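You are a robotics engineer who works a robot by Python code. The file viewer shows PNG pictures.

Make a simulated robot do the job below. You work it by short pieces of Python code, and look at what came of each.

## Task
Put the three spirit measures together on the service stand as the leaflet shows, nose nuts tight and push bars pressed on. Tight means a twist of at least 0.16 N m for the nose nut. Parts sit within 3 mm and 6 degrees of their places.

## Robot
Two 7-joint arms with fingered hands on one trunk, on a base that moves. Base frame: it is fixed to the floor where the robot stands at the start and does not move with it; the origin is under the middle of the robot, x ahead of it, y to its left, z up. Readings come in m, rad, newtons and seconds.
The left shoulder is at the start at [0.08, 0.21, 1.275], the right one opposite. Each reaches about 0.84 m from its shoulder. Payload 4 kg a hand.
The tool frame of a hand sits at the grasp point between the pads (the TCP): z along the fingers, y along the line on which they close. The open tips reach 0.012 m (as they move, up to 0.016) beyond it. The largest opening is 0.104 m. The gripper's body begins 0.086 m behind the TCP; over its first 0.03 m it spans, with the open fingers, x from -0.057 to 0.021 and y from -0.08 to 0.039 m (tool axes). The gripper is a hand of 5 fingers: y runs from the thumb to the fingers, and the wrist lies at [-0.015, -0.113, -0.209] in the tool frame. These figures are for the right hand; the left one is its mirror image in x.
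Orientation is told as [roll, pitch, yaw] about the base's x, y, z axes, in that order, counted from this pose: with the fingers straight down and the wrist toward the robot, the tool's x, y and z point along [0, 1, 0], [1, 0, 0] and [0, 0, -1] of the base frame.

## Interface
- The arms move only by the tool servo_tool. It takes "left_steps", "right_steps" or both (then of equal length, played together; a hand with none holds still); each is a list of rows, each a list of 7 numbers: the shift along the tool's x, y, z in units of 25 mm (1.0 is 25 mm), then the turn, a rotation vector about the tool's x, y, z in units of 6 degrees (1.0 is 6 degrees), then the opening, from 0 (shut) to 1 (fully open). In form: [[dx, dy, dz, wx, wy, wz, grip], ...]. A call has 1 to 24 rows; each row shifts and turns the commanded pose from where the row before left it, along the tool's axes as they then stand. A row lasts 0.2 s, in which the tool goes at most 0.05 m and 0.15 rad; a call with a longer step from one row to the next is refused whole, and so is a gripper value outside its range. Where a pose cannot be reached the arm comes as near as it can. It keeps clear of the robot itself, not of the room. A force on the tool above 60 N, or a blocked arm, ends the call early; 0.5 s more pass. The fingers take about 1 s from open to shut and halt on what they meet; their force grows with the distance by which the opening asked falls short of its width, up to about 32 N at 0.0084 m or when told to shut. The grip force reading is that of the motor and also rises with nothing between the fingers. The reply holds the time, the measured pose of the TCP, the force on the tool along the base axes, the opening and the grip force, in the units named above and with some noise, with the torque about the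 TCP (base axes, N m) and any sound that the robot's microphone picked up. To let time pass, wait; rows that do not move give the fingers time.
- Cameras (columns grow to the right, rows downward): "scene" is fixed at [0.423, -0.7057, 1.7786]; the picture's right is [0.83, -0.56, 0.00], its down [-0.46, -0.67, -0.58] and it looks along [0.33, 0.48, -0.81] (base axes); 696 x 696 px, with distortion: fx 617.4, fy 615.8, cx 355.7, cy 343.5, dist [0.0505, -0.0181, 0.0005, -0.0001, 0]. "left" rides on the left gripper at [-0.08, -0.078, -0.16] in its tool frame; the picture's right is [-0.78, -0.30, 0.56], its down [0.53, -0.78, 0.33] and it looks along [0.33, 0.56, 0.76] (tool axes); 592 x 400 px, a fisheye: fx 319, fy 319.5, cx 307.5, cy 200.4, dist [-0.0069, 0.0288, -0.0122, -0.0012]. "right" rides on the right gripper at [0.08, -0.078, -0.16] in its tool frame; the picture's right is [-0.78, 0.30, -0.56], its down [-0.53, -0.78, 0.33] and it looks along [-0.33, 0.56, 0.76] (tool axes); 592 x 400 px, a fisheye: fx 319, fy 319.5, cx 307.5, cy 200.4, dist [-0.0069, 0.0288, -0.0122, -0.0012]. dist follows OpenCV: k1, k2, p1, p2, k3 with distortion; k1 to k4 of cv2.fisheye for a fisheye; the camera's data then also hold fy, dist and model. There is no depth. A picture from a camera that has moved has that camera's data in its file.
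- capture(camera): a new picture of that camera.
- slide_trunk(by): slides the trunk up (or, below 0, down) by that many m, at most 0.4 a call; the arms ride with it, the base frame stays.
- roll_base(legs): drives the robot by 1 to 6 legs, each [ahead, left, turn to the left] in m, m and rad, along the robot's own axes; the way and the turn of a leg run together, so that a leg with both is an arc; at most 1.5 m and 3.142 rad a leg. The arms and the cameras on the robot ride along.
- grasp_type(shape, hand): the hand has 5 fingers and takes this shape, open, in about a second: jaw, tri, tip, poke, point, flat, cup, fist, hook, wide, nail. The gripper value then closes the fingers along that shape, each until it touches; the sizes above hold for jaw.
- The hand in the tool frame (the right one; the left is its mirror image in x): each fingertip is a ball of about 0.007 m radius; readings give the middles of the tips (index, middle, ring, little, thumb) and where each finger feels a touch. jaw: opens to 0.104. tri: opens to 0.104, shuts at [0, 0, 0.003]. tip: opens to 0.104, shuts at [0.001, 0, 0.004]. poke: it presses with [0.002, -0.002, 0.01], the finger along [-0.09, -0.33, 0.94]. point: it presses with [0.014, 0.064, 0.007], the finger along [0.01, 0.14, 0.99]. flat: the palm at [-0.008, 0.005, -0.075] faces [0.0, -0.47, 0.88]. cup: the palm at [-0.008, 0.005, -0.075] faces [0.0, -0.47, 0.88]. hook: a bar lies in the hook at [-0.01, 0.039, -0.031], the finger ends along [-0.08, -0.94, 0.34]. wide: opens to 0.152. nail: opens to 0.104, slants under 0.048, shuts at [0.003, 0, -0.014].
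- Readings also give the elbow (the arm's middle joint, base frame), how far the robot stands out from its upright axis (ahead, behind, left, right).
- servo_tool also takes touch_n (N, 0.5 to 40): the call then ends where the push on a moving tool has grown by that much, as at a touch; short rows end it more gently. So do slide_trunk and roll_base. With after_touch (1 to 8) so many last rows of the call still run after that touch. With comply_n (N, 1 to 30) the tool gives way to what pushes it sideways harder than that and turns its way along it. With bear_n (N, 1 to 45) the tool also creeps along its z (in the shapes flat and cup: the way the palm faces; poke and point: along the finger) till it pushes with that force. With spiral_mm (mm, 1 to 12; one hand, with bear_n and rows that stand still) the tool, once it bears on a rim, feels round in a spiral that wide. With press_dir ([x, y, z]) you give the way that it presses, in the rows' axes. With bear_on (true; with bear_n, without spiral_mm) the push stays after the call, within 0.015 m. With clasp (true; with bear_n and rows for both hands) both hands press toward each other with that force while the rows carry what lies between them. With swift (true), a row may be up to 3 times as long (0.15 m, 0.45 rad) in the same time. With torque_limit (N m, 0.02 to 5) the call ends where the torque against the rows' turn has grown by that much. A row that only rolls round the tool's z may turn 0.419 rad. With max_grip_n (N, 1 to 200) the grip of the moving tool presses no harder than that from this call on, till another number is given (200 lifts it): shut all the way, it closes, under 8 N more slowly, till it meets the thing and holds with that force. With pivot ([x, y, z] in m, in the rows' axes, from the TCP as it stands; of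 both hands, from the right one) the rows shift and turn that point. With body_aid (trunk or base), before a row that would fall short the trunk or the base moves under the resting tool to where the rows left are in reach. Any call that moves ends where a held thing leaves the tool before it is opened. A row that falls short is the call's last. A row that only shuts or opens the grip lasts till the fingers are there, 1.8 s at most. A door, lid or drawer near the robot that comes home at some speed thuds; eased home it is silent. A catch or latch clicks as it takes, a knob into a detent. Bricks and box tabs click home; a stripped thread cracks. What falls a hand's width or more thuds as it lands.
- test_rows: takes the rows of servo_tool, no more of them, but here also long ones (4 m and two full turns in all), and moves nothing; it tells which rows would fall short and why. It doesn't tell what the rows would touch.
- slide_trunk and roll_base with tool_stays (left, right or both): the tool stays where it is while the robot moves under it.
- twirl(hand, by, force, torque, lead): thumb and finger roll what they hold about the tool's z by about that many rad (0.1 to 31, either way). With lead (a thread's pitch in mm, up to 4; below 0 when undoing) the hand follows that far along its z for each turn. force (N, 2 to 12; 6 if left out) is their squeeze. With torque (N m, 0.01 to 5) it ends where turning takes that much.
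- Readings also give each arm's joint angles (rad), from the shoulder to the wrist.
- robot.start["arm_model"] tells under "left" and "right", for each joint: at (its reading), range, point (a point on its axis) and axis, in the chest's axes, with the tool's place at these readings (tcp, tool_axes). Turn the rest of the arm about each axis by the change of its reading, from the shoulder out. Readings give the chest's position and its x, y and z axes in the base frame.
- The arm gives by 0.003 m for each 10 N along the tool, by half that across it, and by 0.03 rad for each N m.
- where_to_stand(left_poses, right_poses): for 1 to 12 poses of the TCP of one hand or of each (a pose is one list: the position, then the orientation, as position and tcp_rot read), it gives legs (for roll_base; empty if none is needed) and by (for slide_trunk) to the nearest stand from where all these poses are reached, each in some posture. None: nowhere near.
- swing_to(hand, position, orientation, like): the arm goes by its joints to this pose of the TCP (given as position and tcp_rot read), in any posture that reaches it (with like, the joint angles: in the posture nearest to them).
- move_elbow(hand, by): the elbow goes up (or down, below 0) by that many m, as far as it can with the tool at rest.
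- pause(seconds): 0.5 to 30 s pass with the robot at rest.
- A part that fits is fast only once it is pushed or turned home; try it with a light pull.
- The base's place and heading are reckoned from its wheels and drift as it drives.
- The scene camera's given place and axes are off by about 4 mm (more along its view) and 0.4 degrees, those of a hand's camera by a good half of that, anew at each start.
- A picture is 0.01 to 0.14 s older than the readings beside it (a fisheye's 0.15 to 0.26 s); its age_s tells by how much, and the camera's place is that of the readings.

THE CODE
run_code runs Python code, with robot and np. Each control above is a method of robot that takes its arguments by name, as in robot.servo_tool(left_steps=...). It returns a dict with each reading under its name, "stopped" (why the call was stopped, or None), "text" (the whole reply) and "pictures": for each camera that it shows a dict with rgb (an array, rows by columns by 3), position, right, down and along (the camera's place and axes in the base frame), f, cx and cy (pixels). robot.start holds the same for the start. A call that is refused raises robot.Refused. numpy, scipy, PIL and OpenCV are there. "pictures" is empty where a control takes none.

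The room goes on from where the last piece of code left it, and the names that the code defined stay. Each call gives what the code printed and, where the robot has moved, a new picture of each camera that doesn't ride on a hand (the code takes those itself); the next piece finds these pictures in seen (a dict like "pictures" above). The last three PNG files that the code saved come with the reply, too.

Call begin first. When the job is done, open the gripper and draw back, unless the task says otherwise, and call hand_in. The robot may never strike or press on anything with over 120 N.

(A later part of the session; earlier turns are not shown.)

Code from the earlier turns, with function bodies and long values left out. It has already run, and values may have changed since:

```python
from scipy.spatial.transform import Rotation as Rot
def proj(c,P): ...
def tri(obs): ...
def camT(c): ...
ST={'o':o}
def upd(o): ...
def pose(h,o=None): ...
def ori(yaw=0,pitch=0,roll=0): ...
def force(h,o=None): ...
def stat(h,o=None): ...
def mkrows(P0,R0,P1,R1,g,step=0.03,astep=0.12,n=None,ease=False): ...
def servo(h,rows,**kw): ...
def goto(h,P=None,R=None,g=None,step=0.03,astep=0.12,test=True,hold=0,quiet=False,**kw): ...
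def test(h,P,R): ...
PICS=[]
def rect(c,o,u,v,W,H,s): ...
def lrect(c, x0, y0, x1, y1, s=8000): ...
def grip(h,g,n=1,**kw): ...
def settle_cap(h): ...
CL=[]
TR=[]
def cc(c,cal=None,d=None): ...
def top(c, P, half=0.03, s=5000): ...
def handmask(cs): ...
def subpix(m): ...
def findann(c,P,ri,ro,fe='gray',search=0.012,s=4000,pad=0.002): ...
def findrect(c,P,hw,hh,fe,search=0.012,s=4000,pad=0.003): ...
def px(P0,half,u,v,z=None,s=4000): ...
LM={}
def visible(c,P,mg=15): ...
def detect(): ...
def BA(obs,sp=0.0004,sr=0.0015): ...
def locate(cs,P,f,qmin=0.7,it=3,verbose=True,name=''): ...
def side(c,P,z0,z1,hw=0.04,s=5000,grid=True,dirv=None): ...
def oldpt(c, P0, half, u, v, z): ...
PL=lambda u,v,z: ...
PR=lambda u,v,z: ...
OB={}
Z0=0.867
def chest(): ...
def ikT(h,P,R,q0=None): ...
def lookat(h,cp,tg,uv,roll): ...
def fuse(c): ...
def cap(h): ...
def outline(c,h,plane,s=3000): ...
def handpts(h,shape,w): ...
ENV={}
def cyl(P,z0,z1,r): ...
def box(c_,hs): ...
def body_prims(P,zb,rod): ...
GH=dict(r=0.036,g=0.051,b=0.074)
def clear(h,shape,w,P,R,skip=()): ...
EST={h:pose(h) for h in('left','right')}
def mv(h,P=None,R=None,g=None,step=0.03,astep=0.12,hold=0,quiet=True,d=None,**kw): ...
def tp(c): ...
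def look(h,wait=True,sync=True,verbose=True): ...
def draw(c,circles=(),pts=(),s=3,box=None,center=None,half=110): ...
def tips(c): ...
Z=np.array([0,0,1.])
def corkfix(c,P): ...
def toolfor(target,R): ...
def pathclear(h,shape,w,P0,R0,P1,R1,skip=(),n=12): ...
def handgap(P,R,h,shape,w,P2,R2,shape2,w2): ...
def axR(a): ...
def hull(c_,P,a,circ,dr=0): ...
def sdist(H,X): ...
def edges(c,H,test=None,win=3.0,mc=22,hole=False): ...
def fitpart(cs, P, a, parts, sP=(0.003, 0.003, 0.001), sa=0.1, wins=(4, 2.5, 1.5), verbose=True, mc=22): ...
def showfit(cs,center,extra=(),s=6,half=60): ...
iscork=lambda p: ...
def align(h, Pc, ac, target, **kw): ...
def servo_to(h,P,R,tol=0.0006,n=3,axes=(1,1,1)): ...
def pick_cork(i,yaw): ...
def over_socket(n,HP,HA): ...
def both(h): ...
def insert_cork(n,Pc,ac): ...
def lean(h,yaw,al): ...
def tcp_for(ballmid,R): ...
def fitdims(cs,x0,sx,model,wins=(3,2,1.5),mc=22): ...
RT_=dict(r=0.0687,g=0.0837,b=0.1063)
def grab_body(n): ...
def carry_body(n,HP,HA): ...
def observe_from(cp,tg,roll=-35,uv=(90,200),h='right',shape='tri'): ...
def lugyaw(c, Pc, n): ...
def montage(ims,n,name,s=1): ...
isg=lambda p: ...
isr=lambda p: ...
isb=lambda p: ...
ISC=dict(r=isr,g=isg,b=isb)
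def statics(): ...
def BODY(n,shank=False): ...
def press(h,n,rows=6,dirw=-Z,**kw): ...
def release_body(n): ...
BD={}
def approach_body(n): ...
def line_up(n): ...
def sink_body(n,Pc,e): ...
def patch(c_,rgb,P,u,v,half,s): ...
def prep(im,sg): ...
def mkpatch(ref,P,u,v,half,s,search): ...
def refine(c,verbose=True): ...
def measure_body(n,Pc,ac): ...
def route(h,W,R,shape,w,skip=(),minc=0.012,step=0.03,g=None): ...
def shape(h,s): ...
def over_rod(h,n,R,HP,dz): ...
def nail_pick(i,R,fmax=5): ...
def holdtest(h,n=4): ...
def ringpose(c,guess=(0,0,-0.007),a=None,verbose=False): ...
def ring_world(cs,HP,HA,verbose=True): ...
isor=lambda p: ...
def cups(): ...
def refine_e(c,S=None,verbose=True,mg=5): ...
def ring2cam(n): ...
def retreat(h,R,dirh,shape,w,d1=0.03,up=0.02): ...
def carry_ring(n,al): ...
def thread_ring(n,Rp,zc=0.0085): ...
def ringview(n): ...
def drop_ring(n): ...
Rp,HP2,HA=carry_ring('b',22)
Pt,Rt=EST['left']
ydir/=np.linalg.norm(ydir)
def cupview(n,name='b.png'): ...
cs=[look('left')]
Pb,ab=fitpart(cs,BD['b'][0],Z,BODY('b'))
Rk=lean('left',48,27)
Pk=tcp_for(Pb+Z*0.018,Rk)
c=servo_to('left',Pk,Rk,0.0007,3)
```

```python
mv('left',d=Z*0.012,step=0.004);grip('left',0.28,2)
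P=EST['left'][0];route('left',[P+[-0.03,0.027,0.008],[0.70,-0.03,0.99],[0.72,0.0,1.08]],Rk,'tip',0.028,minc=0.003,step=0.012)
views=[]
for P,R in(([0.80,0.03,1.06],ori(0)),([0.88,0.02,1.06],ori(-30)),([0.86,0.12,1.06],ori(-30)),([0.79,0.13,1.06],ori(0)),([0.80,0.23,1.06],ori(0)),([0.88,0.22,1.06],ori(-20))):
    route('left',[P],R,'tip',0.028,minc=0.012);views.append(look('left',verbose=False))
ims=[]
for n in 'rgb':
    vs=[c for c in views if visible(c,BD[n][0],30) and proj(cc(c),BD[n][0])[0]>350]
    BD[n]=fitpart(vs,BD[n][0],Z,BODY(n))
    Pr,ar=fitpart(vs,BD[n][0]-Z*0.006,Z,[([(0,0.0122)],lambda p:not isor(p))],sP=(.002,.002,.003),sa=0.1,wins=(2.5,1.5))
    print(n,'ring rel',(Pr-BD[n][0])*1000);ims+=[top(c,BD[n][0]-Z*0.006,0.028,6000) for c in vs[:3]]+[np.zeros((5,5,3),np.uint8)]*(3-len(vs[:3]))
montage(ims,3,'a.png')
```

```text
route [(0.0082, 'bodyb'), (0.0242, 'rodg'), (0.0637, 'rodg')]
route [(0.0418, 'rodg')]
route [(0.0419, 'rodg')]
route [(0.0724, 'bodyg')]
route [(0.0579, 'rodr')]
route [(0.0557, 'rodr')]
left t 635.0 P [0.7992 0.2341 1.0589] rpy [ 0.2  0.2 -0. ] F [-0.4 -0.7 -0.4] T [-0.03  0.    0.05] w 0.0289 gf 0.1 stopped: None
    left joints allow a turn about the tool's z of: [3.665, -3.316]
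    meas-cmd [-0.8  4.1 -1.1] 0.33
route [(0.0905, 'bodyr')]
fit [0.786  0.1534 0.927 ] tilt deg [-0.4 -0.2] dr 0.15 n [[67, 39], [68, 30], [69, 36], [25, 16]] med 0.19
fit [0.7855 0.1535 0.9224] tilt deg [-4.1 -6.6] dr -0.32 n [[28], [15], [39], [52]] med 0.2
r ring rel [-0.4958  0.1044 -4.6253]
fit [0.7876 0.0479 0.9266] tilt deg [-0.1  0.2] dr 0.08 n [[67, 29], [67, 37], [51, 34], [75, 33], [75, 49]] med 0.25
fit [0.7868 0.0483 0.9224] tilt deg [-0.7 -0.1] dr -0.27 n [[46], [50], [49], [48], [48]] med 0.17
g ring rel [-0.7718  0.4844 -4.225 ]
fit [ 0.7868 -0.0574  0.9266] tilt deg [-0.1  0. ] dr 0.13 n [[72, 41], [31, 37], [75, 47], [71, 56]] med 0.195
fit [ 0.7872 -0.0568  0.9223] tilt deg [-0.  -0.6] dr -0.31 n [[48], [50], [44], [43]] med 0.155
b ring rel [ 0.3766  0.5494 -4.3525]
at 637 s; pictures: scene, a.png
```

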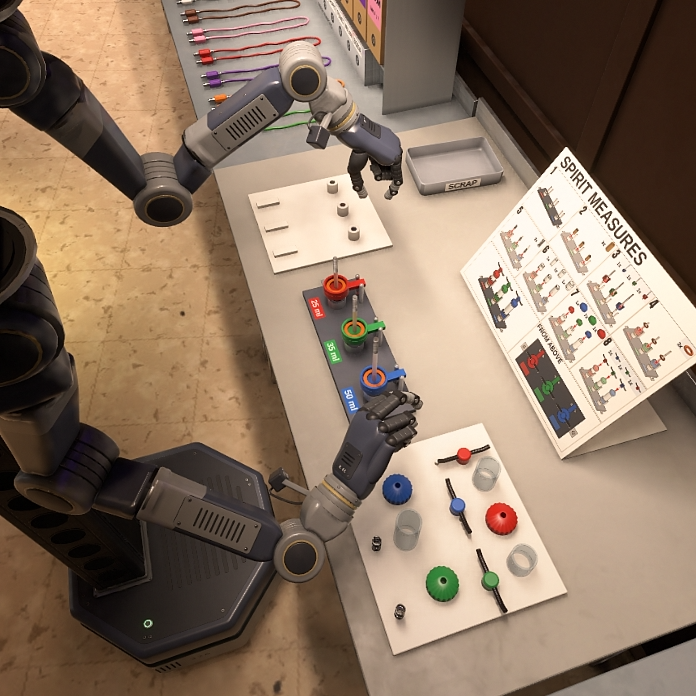

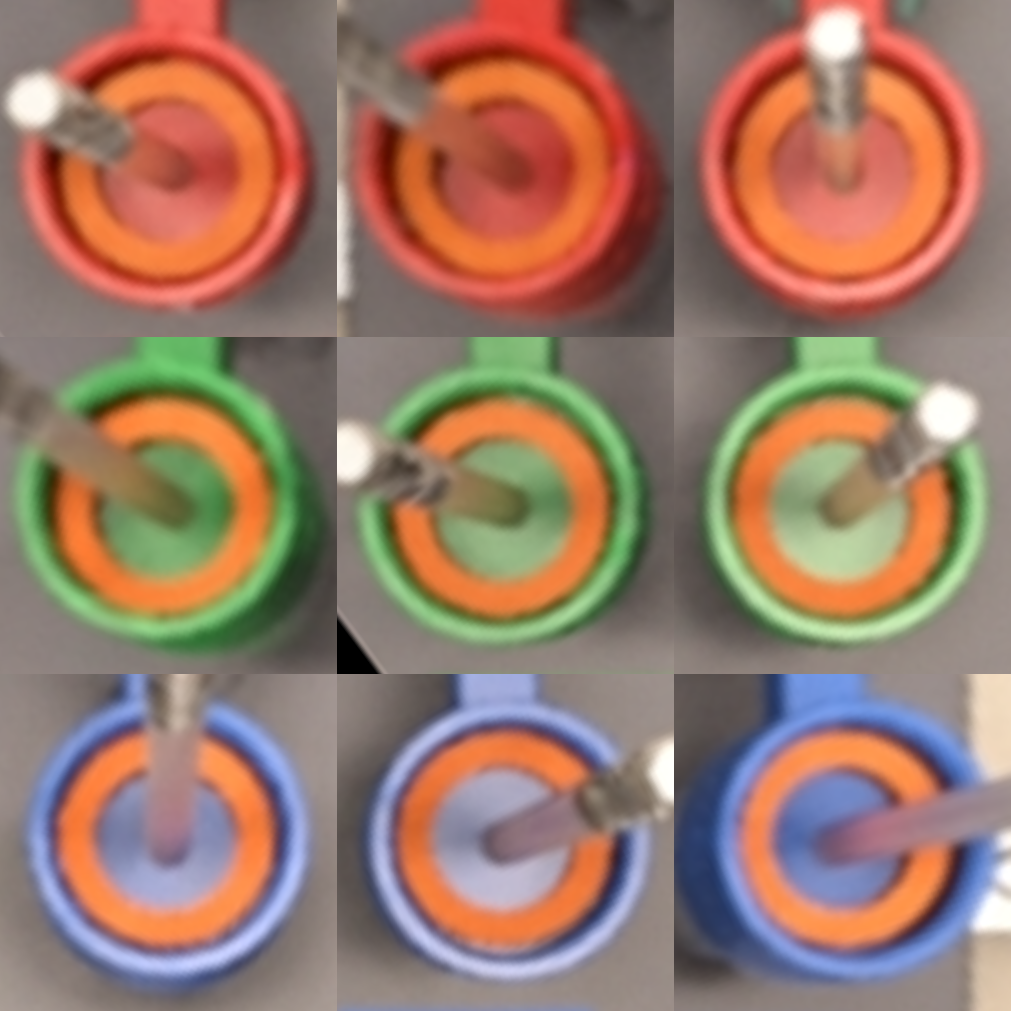

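```python
for n in 'rgb':
    ENV['body'+n]=body_prims(BD[n][0],BD[n][0][2]-0.021,RT_[n]+0.023);ENV.pop('rod'+n,None)
route('left',[[0.80,0.36,1.06]],ori(0),'tip',0.028)
shape('left','tri');grip('left',0.2,2)
route('right',[[0.76,-0.22,1.06],[0.73,-0.27,1.0]],[lean('right',-20,30),ori(0)],'tri',0.02)
vs=[look('right')]
for P,R in(([0.74,-0.39,0.98],ori(0)),([0.72,-0.45,0.96],ori(0,-20)),([0.72,-0.34,0.98],ori(-40))):
    route('right',[P],R,'tri',0.02);vs.append(look('right'))
montage([c['rgb'] for c in vs],2,'a.png',1.4)
for i in range(3):
  P=OB['spring%d'%i]*[1,1,0]+[0,0,0.895]
  for yaw in(-110,-100,-90,-75,-60,-30,0,30,60,90):
    q,e,mg,_=ikT('right',P,ori(yaw));print(i,yaw,clear('right','tri',0.024,P,ori(yaw),['spring%d'%i])[:2],round(e,3),round(mg,2))
```

```text
route [(0.109, 'bodyr')]
route [(0.0606, 'glassb'), (0.0486, 'glassb')]
lm 7 ['l2', 't20', 't21', 't22'] d [ 0.2  0.2 -0.4 -0.   0.2 -0.1] res 0.05
seen pose [ 0.7289 -0.2696  1.0005] [-0.13  0.05  0.11] seen-cmd [-1.1  0.4  0.5]
route [(0.0373, 'glassb')]
right t 648.6 P [ 0.7408 -0.394   0.9801] rpy [ 0.  -0.2 -0.2] F [0.1 0.2 0.6] T [-0.03 -0.04  0.02] w 0.0199 gf 0.0 stopped: None
    right joints allow a turn about the tool's z of: [3.84, -1.047]
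    meas-cmd [ 0.8 -4.   0.1] 0.3
lm 2 ['hr', 'hg'] d [ 0.1 -0.1  0.1 -0.1  0.1  0.2] res 0.05
seen pose [ 0.7403 -0.3935  0.9802] [ 0.16 -0.14 -0.19] seen-cmd [-0.5  0.5  0.1]
route [(0.0574, 'spring2')]
lm 3 ['hr', 'hg'] d [ 0.3  0.2  0.6  0.2 -0.1  0.7] res 0.15
seen pose [ 0.7202 -0.4492  0.9593] [  0.06 -20.16   0.03] seen-cmd [ 0.2  0.8 -0.7]
route [(0.0352, 'glassb')]
lm 2 ['hr', 'hg'] d [-0.   0.4 -0.1 -0.   0.2  0.5] res 0.11
seen pose [ 0.7194 -0.339   0.9814] [ -0.29   0.09 -40.22] seen-cmd [-0.6  1.   1.4]
0 -110 (np.float64(0.017), 'table') 0.0 0.68
0 -100 (np.float64(0.017), 'table') 0.0 0.66
0 -90 (np.float64(0.017), 'table') 0.0 0.57
0 -75 (np.float64(0.017), 'table') 0.0 0.43
0 -60 (np.float64(0.0153), 'nutb') 0.0 0.7
0 -30 (np.float64(0.0149), 'nutb') 0.0 0.74
0 0 (np.float64(0.0142), 'nutb') 0.0 0.75
0 30 (np.float64(0.017), 'table') 0.0 0.81
0 60 (np.float64(0.017), 'table') 0.0 0.36
0 90 (np.float64(0.017), 'table') 0.0 0.03
1 -110 (np.float64(0.017), 'table') 0.0 0.74
1 -100 (np.float64(0.017), 'table') 0.0 0.77
1 -90 (np.float64(0.0139), 'glassb') 0.0 0.79
1 -75 (np.float64(0.0084), 'glassb') 0.0 0.64
1 -60 (np.float64(0.0025), 'glassb') 0.0 0.83
1 -30 (np.float64(-0.0159), 'glassb') 0.0 0.8
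1 0 (np.float64(-0.0205), 'glassb') 0.0 0.88
1 30 (np.float64(-0.0117), 'glassb') 0.0 0.62
1 60 (np.float64(-0.015), 'glassb') 0.0 0.31
1 90 (np.float64(-0.0077), 'glassb') 0.0 0.04
2 -110 (np.float64(0.017), 'table') 0.0 0.81
2 -100 (np.float64(0.017), 'table') 0.0 0.84
2 -90 (np.float64(0.017), 'table') 0.0 0.84
2 -75 (np.float64(0.017), 'table') 0.0 0.85
2 -60 (np.float64(0.017), 'table') 0.0 0.95
2 -30 (np.float64(0.017), 'table') 0.0 0.97
2 0 (np.float64(0.017), 'table') 0.0 0.62
2 30 (np.float64(0.017), 'table') 0.0 0.44
2 60 (np.float64(0.017), 'table') 0.0 0.19
2 90 (np.float64(0.017), 'table') 0.009 0.0
at 653 s; pictures: scene, a.png
```

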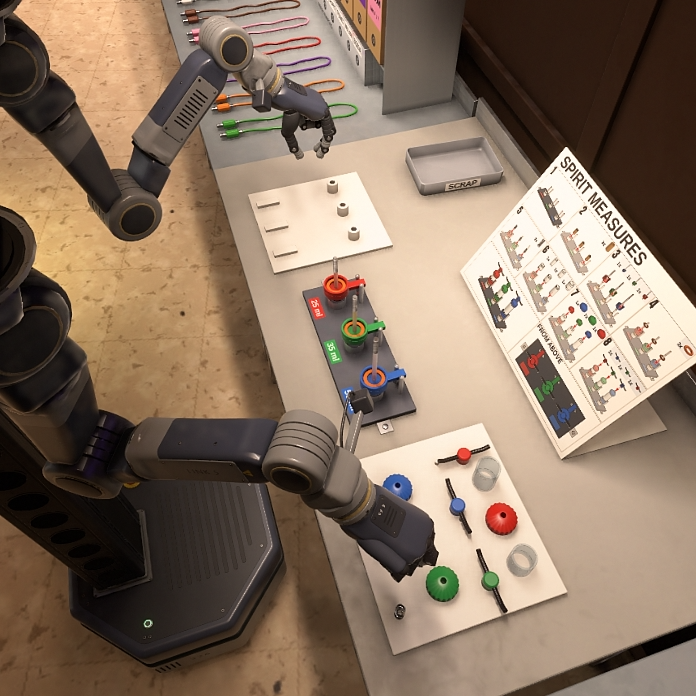

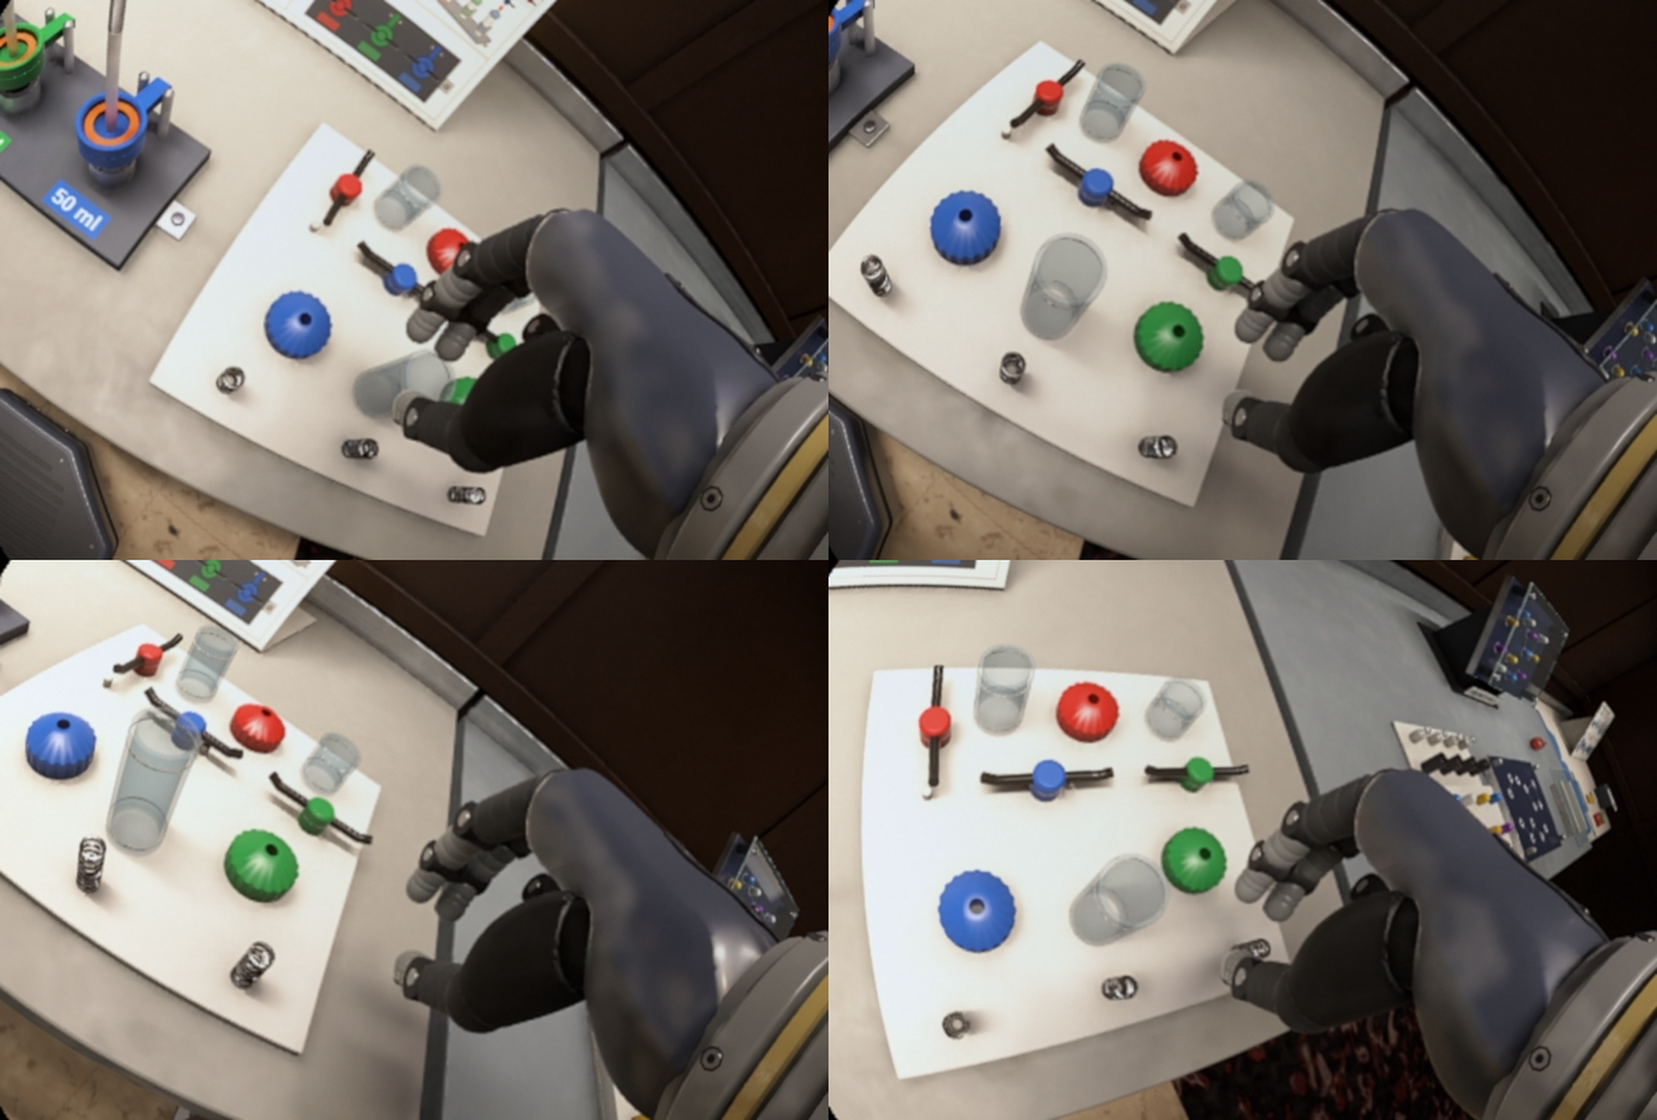

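```python
VR=vs+TR
def freev(c,P,mg=20):
    u,v=proj(cc(c),P);return visible(c,P,mg) and (u<270 if c['hand']=='right' else u>345)
for i in range(3):
    P=OB['spring%d'%i];cs=[c for c in VR+CL if freev(c,P+Z*0.017)]
    x=fitdims(cs,[P[0],P[1],0.901,0.867,0.0066],[.003,.003,.003,.001,.001],lambda x:[(np.array([x[0],x[1],0]),[(x[2],x[4]),(x[3],x[4])],None)],wins=(2.5,2,1.5),mc=40)
    OB['spring%d'%i]=x[:3].copy()
    if i==1:montage(showfit(cs[:8],x[:3]-Z*0.016,s=6,half=30),4,'a.png')
for n in 'rgb':
    P=OB['glass'+n];cs=[c for c in VR if freev(c,P+Z*0.017,30)]
    x=fitdims(cs,[P[0],P[1],Z0+GH[n],0.867,0.0177],[.003,.003,.003,.001,.001],lambda x:[(np.array([x[0],x[1],0]),[(x[2],x[4]),(x[3],x[4])],None)],wins=(2.5,2,1.5),mc=14)
    OB['glass'+n]=x[:3].copy()
    if n=='b':montage(showfit(cs[:6],x[:3]-Z*0.036,s=4,half=60),3,'b.png')
for n in 'rgb':
    P=LM['h'+n]['P'];cs=[c for c in VR+CL if freev(c,P,30)]
    x=fitdims(cs,[P[0],P[1],0.880,0.867,0.0228,0.891,0.006],[.002,.002,.003,.001,.001,.001,.002],lambda x:[(np.array([x[0],x[1],0]),[(x[2],x[4]),(x[3],x[4]),(x[5],x[6])],ISC[n])],wins=(2.5,2,1.5))
    OB['nut'+n]=np.array([x[0],x[1],x[5]])
    P=OB['bar'+n];cs=[c for c in VR+CL if freev(c,P,20)]
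    x=fitdims(cs,[P[0],P[1],0.888,0.867,0.01],[.002,.002,.003,.001,.001],lambda x:[(np.array([x[0],x[1],0]),[(x[2],x[4]),(x[3],x[4])],ISC[n])],wins=(2.5,2,1.5))
    OB['bar'+n]=x[:3].copy()
```

```text
[ 0.7073 -0.2074  0.899   0.8687  0.0066] 0.2125340232362538
[ 0.7075 -0.3029  0.8985  0.8683  0.0066] 0.24674129214887547
[ 0.7074 -0.398   0.9002  0.87    0.0066] 0.19648856337876006
[ 0.895  -0.3873  0.9006  0.8691  0.018 ] 0.2602574878859585
[ 0.9002 -0.2565  0.9159  0.8687  0.0179] 0.26025037265046896
[ 0.7524 -0.3044  0.9384  0.8693  0.0181] 0.27100579138684777
[ 0.8978 -0.3213  0.8801  0.8682  0.0224  0.8895  0.0094] 0.1488031893731793
[ 0.8849 -0.2121  0.8856  0.8681  0.0105] 0.16040266551469895
[ 0.7783 -0.3801  0.8805  0.8687  0.0225  0.891   0.006 ] 0.18530557983699403
[ 0.8431 -0.3977  0.8857  0.8682  0.0106] 0.17963476038233067
[ 0.7661 -0.2311  0.88    0.8685  0.0225  0.891   0.006 ] 0.2177374168681272
[ 0.8424 -0.2854  0.8857  0.8683  0.0107] 0.18360865500561485
at 653 s; pictures: a.png, b.png
```

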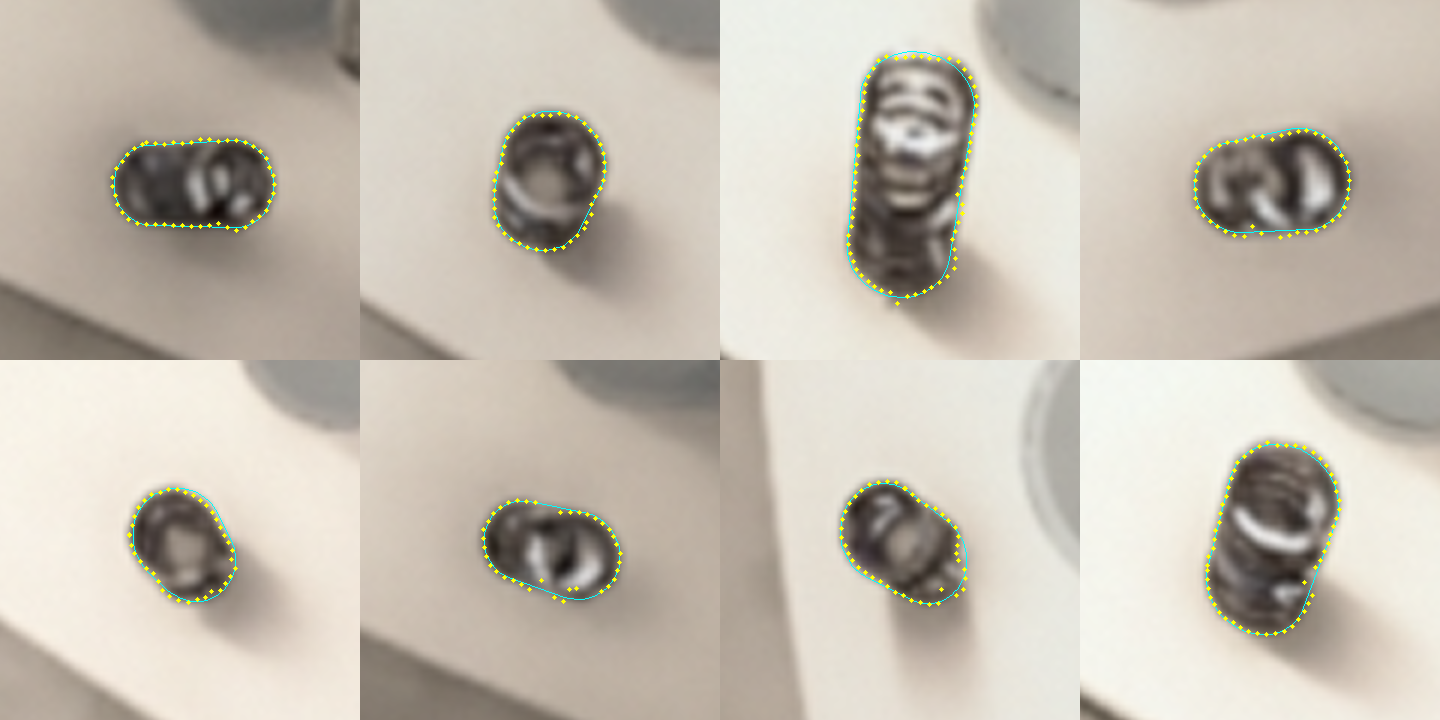

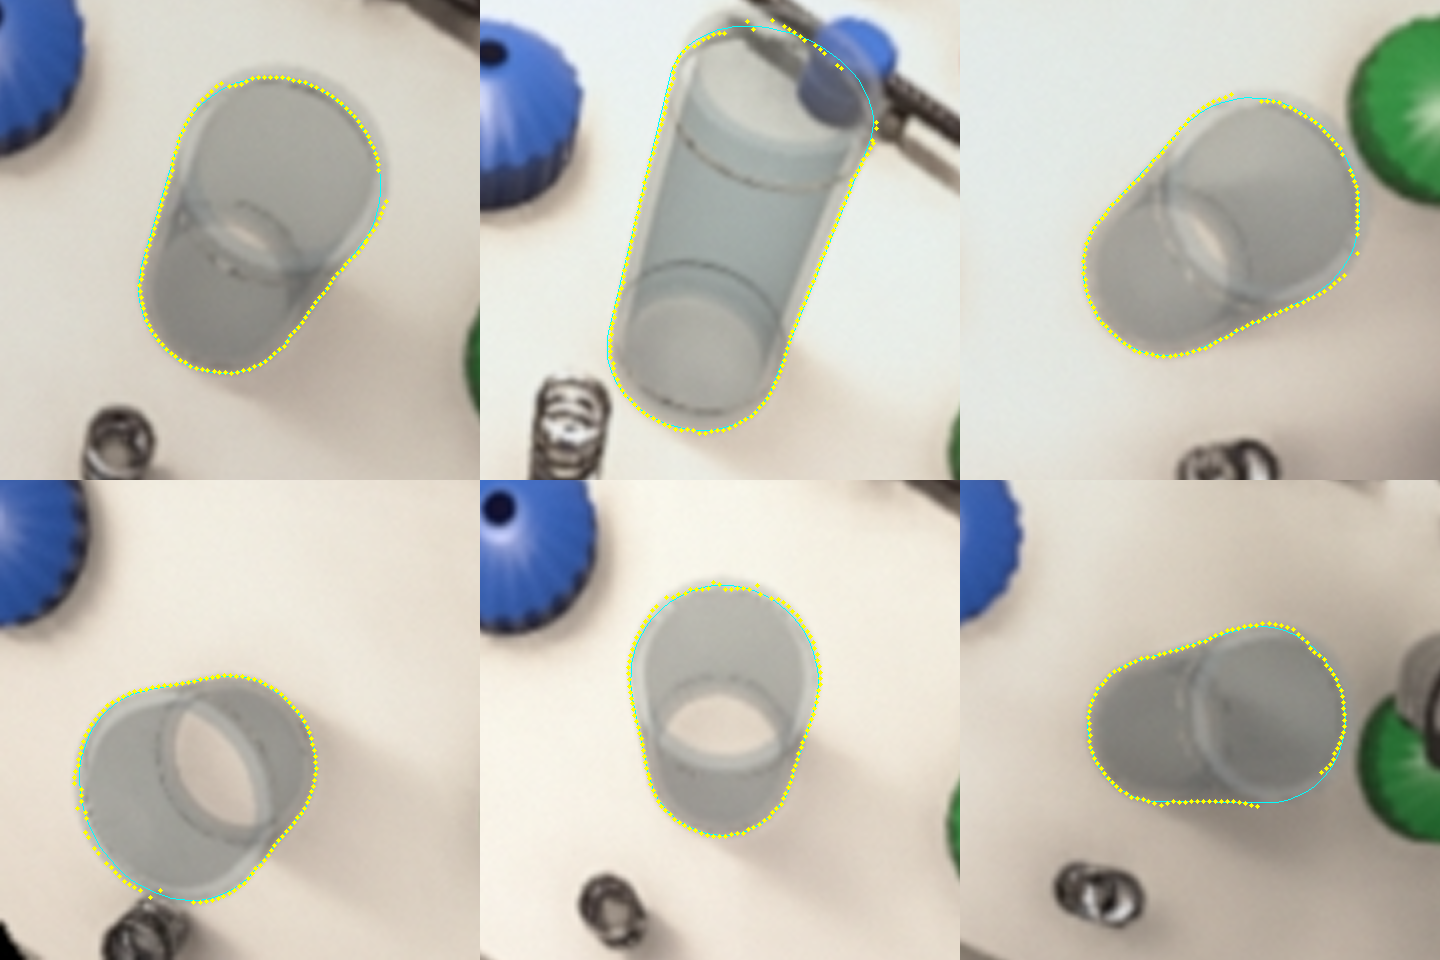

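```python
Z0=0.8682
for i in range(3):OB['spring%d'%i][2]=0.8993
SPR=[([(0,0.0066),(-0.0305,0.0066)],None)]
Po,Ro,pc,g=observe_from([0.63,0.28,1.0],[0.787,0.153,0.99],45,(500,200),h='left')
mv('left',Po,Ro);look('left')
def pick_spring(i,yaw):
    P=OB['spring%d'%i].copy();R=ori(yaw);Pg=P-R[:,1]*0.0012;Pg[2]=0.8945
    route('right',[Pg+Z*0.09,Pg+Z*0.025],R,'tri',0.026,minc=0.004,g=0.26,step=0.02)
    servo_to('right',Pg+Z*0.025,R,0.001,2)
    o=mv('right',Pg,R,step=0.006,touch_n=3);assert not o['stopped']
    c=servo_to('right',Pg,R,0.0007,3);Pc,ac=fitpart([c],P,Z,SPR,sP=(.002,.002,.0003),sa=0.01,mc=30);ims=showfit([c],P-Z*0.01,s=6,half=55)
    e=(Pc-P)*[1,1,0]
    if np.linalg.norm(e)>0.0008:mv('right',d=e,step=0.002)
    o=grip('right',0.0,1,max_grip_n=10);upd(robot.pause(seconds=1));stat('right');print(ST['o']['right_fingertips'])
    c=look('right');Pc,ac=fitpart([c],P,Z,SPR,sP=(.003,.003,.0003),mc=30);Pt,Rt=tp(c);ims+=showfit([c],P-Z*0.01,s=6,half=55);montage(ims,2,'a.png')
    return Rt.T@(Pc-Pt),Rt.T@ac
HP,HA=pick_spring(0,-20);print(HP,HA)
```

```text
obs [0.8191 0.2555 1.0415] (np.float64(0.0913), 'table', array([ 0.015, -0.113, -0.209])) 0.4463175784974005 (np.float64(9.640018883393666e-06), np.float64(0.7600580041950615))
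lm 11 [] d [ 0.5  0.1  0.8 -0.3 -0.2  0.3] res 0.05
seen pose [0.8207 0.2552 1.0431] [ 35.31 -68.34 -63.19] seen-cmd [ 1.6 -0.3  1.6]
route [(0.03, 'glassb'), (0.0128, 'spring0')]
servo err mm [-0.1 -0.1 -0.1] tries 1
servo err mm [-0.1 -0.6 -0.1] tries 0
fit [ 0.7072 -0.2071  0.8993] tilt deg [-0.4  0.1] dr 0.09 n [[61]] med 0.14
right t 665.4 P [ 0.706  -0.2071  0.8956] rpy [  0.2  -0.3 -19.6] F [ 0.9  0.5 -0.5] T [-0.04  0.02 -0.01] w 0.005 gf 6.8 stopped: None
    left_mean force: [-0.15, 0.06, 0.17] | right_mean force: [-0.28, -0.17, 0.01] | right_touch: [[0.0063, 0.0083, 0.0037], [-0.005, 0.0062, 0.0026], -, -, [0.0002, -0.0035, 0.0029]]
[[0.0084, 0.012, 0.0044], [-0.0086, 0.0094, 0.0031], [-0.0237, -0.0067, -0.064], [-0.0362, -0.0067, -0.0701], [-0.0004, -0.0088, 0.0026]]
lm 5 ['l2', 'hr', 't20', 't21', 't22'] d [ 0.1  0.2 -0.5  0.2  0.2 -0.3] res 0.07
seen pose [ 0.7063 -0.2062  0.8947] [  0.13  -0.26 -19.69] seen-cmd [0.  0.1 0.1]
fit [ 0.7067 -0.2043  0.8993] tilt deg [-3.5  8.6] dr 0.97 n [[46]] med 0.21
[ 0.002  -0.0003 -0.0045] [ 0.1225 -0.1041 -0.987 ]
at 666 s; pictures: scene, a.png
```

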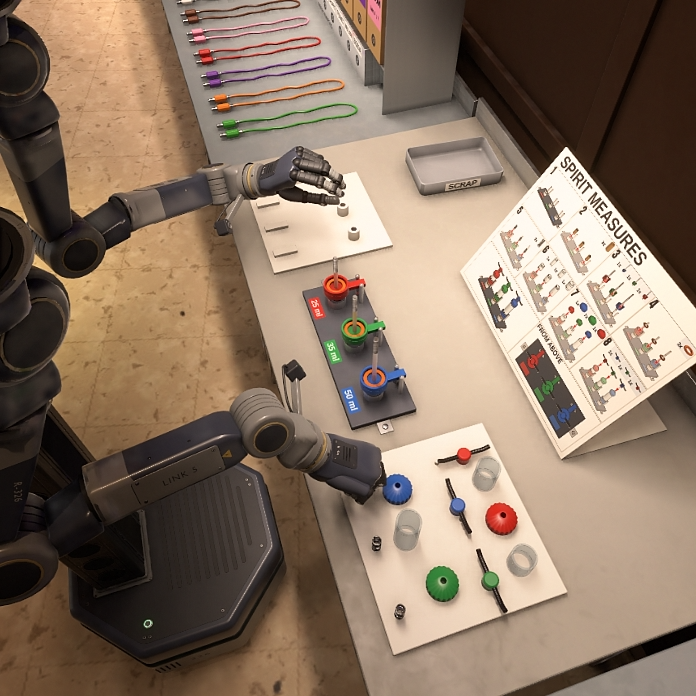

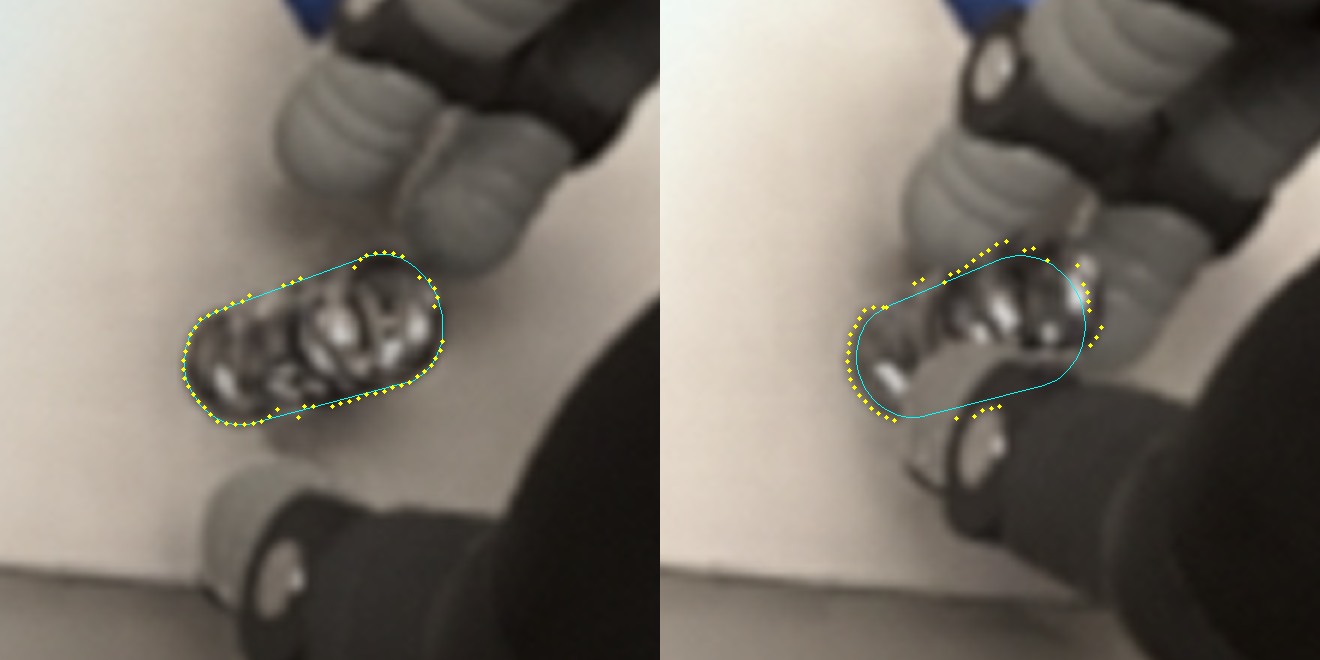

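```python
o=mv('right',d=Z*0.02,step=0.004,touch_n=4,quiet=False);holdtest('right',2)
HP=np.array([0.0005,0.003,-0.0047]);HA=-Z.copy();del ENV['spring0']
R=ori(-20)
route('right',[[0.70,-0.20,0.95],[0.69,0.153,0.95],[0.70,0.153,1.04],[0.76,0.153,1.045]],R,'tri',0.005,minc=0.008,step=0.02)
def inhand_views(h,R0,yaws):
    o_='left' if h=='right' else 'right';out=[];P=EST[h][0]
    for y in yaws:
        mv(h,P,Rot.from_euler('z',y,degrees=True).as_matrix()@R0);c,c2=both(h);out.append((c,c2))
    return out
def to_tool(c2,c):
    # observer picture re-expressed in the working hand's tool frame (z flipped to be up)
    Pt,Rt=tp(c);k=dict(cc(c2));M=FL@Rt.T
    k['position']=M@(k['position']-Pt)
    for a in('right','down','along'):k[a]=M@k[a]
    return k
FL=np.diag([1.,-1,-1])
V=inhand_views('right',R,(0,70))
ks=[to_tool(c2,c) for c,c2 in V]
montage([side(k,FL@HP,-0.035,0.02,0.025,12000) for k in ks],2,'a.png');print([(c['nlm'],c2['nlm']) for c,c2 in V])
```

```text
right t 667.4 P [ 0.7054 -0.2076  0.915 ] rpy [  0.1  -0.3 -19.9] F [ 0.3 -0.1  0.5] T [-0.01  0.02  0.01] w 0.0051 gf 7.0 stopped: None
    right_touch: [[0.0067, 0.0071, 0.0047], [-0.0051, 0.0063, 0.0032], -, -, [0.0003, -0.0029, 0.003]] | right joints allow a turn about the tool's z of: [3.491, -1.92]
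    meas-cmd [-0.9 -1.4  0.3] 0.24
0.0046 6.9 [[0.0057, 0.0081, 0.0045], [-0.0048, 0.0064, 0.0038], None, None, [-0.0001, -0.0038, 0.0027]] None
0.004 6.7 [[0.0047, 0.0071, 0.0045], [-0.0059, 0.0057, 0.0036], None, None, [0.0001, -0.0035, 0.0034]] None
route [(0.0368, 'table'), (0.0429, 'bodyb'), (0.0461, 'bodyr'), (0.0377, 'bodyr')]
[(22, 11), (6, 11)]
at 682 s; pictures: scene, a.png
```

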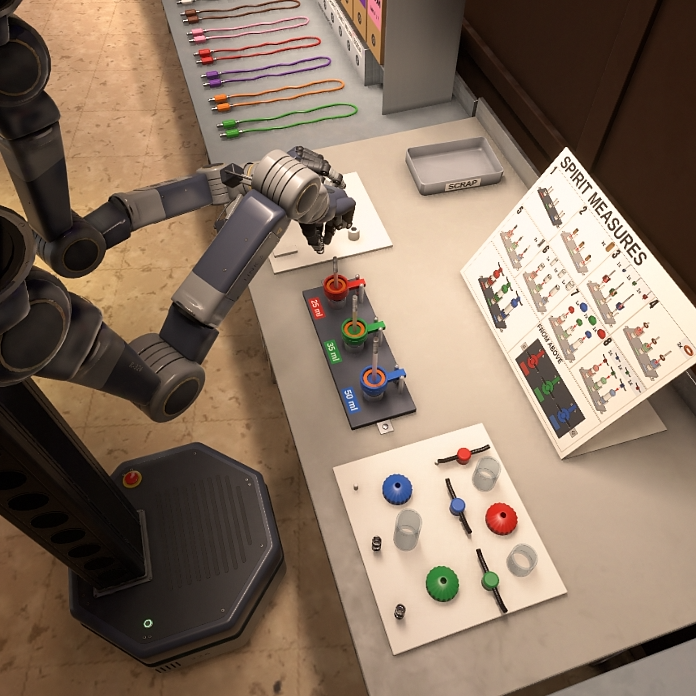

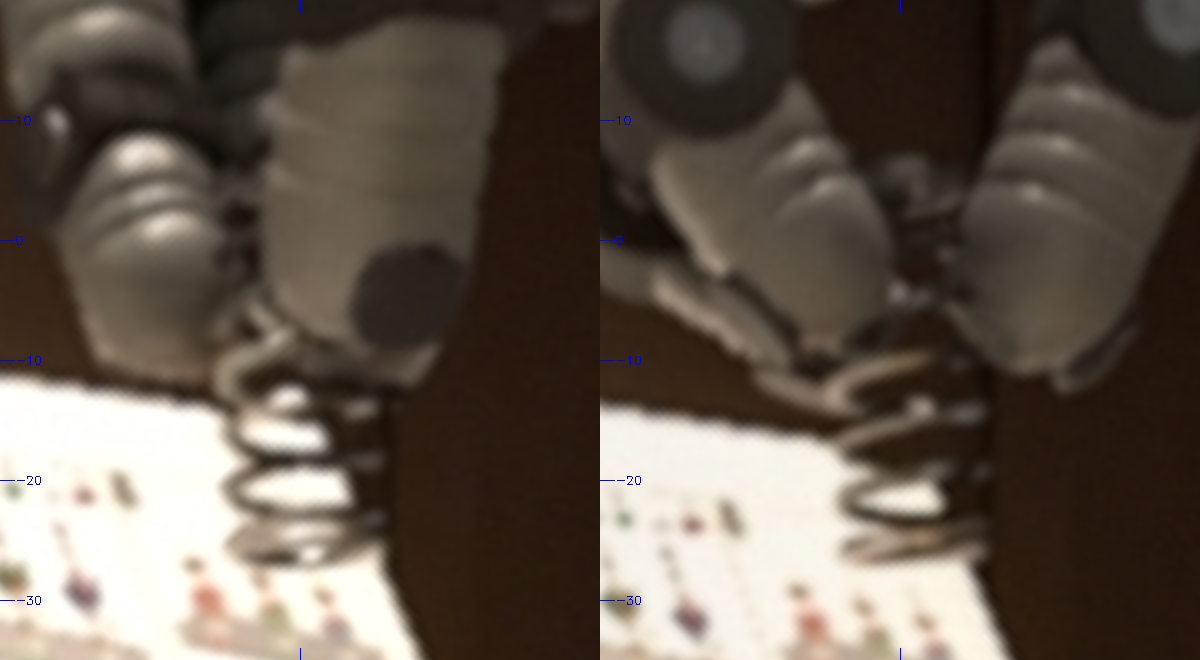

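```python
def side_ray(k,P,off,z):
    k_=cc(k);d=np.array(P[:2])-k_['position'][:2];d/=np.linalg.norm(d);u=np.array([d[1],-d[0],0])
    return k_,proj(k_,np.array([P[0],P[1],z])+u*off)
def from_sides(ks,P,pts): return tri([side_ray(k,P,o*1e-3,z*1e-3) for k,(o,z) in zip(ks,pts)])[0]
b_=from_sides(ks,FL@HP,[(0.5,-25.7),(1.25,-25.7)]);m_=from_sides(ks,FL@HP,[(-0.1,-12.5),(0.6,-12.5)])
print(b_,m_);HB=FL@b_;HA=FL@(m_-b_);HA/=np.linalg.norm(HA);print(HB,HA);stat('right')
def rodtop(n): return BD[n][0]+BD[n][1]*(RT_[n]+0.0012)
def hold_over(h,R0,HB,HA,tgt,frac=1.0):
    R=Rot.from_rotvec(Rot.from_matrix(axR(R0@HA).T).as_rotvec()*frac).as_matrix()@R0
    mv(h,tgt+Z*0.008-R@HB,R,step=0.012);servo_to(h,tgt-R@HB,R,0.0005,4);return R
def tipview(h,n,HB,name='a.png',lo=0.02,hi=0.035):
    cs=both(h);Pt,Rt=EST[h];B=Pt+Rt@HB;T=rodtop(n);print('rel',(B-T)*1000,[c['nlm'] for c in cs])
    montage([draw(cs[0],[(B,0.0066),(T,0.0028,(255,0,255))],s=10,center=T,half=33),side(cs[1],T,T[2]-lo,T[2]+hi,0.025,12000)],2,name);return cs
Rs=hold_over('right',ori(30),HB,HA,rodtop('r')+Z*0.005,0.7);cs=tipview('right','r',HB)
```

```text
[ 0.0005 -0.0018 -0.0258] [ 0.0009 -0.0024 -0.0126]
[0.0005 0.0018 0.0258] [ 0.0267  0.0512 -0.9983]
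right t 681.6 P [0.7604 0.1519 1.0442] rpy [-0.   0.2 49.6] F [ 0.3 -0.2  0.3] T [0.03 0.01 0.  ] w 0.0053 gf 7.1 stopped: None
    left_mean force: [-0.18, -0.23, 0.06] | right_mean force: [0.29, 0.01, 0.08] | right_touch: [[0.0056, 0.0067, 0.0041], [-0.006, 0.0057, 0.0039], -, -, [-0.0003, -0.0036, 0.0029]]
servo err mm [-0.1  0.3  0. ] tries 3
rel [-0.0088 -0.0441  4.9375] [5, 11]
at 687 s; pictures: scene, a.png
```

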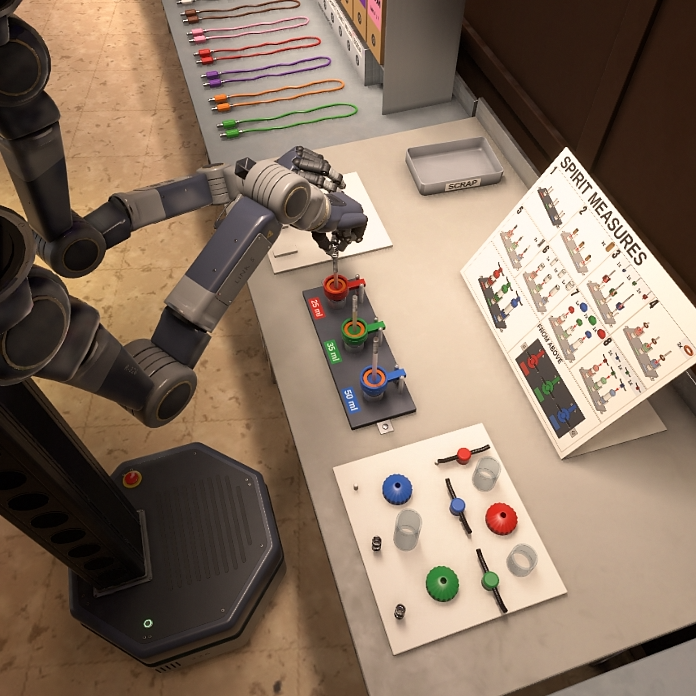

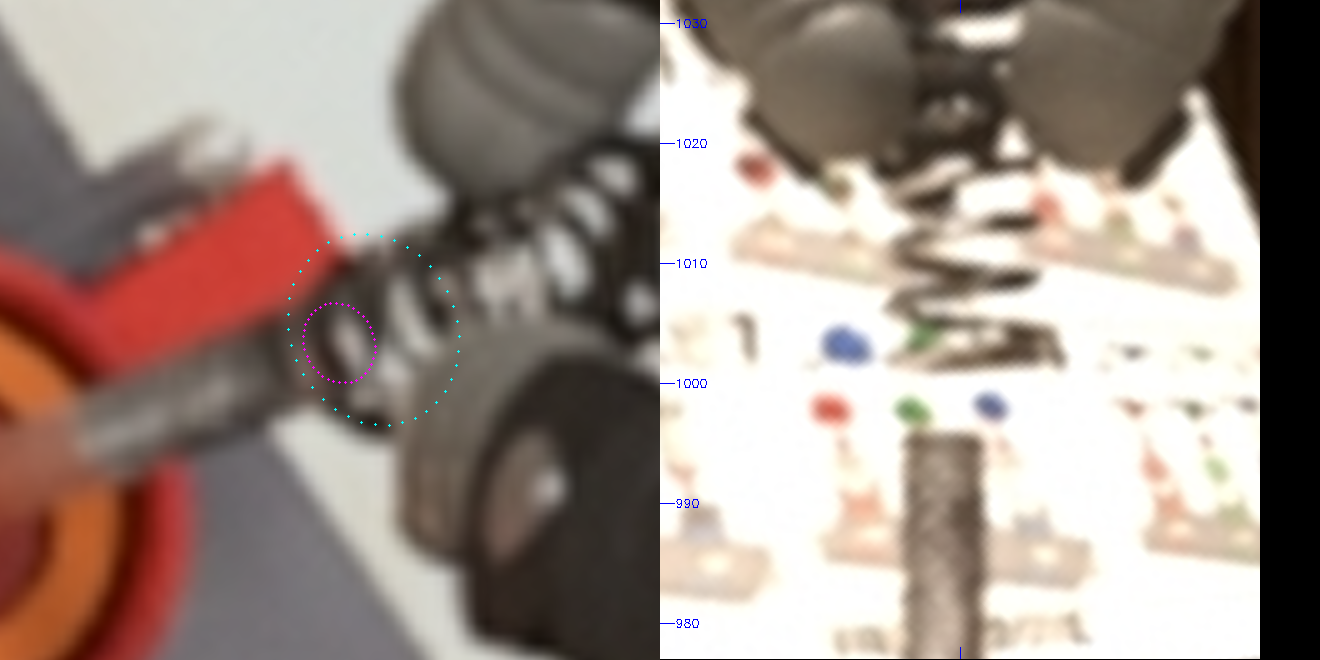

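```python
RTOP={}
for n in 'rgb':
    vs_=[c for c in views if freev(c,rodtop(n),20)]+cs[1:]+[V[0][1]]
    RTOP[n]=locate([c for c in views if freev(c,rodtop(n),20)],rodtop(n),lambda c,P:findann(c,P,0.0,0.003,'gray',0.004,pad=0.001,s=6000),0.6,name=n);print((RTOP[n]-rodtop(n))*1000)
montage([side(cs[1],RTOP[n],RTOP[n][2]-0.04,RTOP[n][2]+0.01,0.015,12000) for n in 'rgb'],3,'a.png')
```

```text
r [0.7861 0.1535 0.9957] 3 [0.  0.1 0.1]
[ 0.5454  0.415  -1.2717]
g [0.7878 0.0478 1.0103] 2 [0.1 0.1]
[ 0.4276 -0.3327 -1.158 ]
b [ 0.7871 -0.0574  1.034 ] 3 [0.  0.1 0.1]
[ 0.4799  0.0025 -0.1448]
at 687 s; pictures: a.png
```

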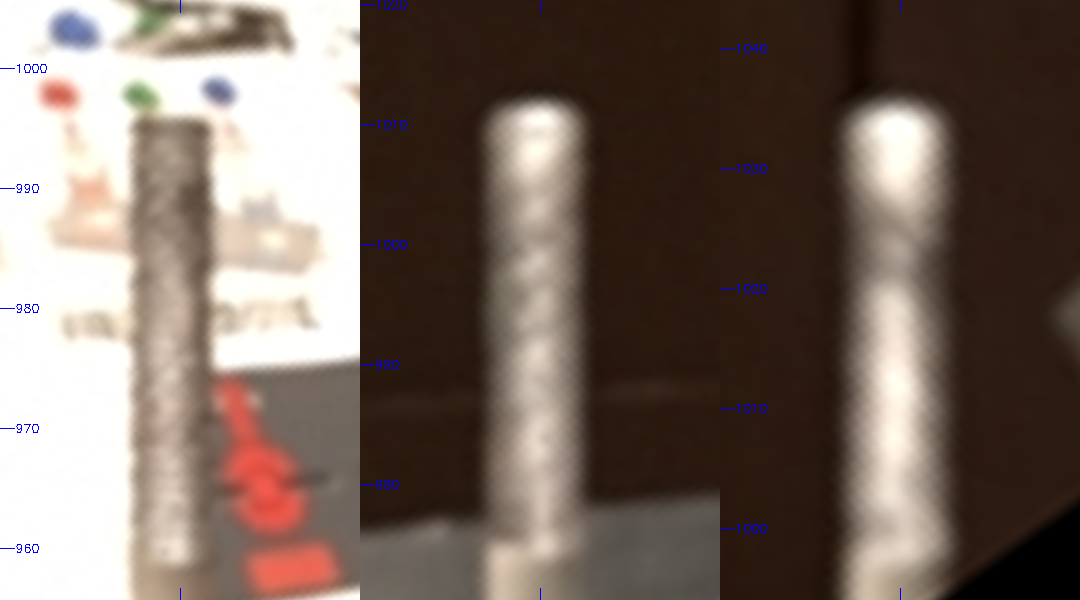

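```python
def rodtop(n): return RTOP[n]
b_=from_sides(ks,FL@HP,[(1.1,-25.7),(1.85,-25.7)]);HB=FL@b_;print(HB)
servo_to('right',rodtop('r')+Z*0.004-Rs@HB,Rs,0.0005,4);cs=tipview('right','r',HB)
```

```text
[0.0001 0.0011 0.0258]
servo err mm [-0.9  0.   0.7] tries 3
rel [0.684  0.0685 3.2118] [5, 11]
at 691 s; pictures: scene, a.png
```

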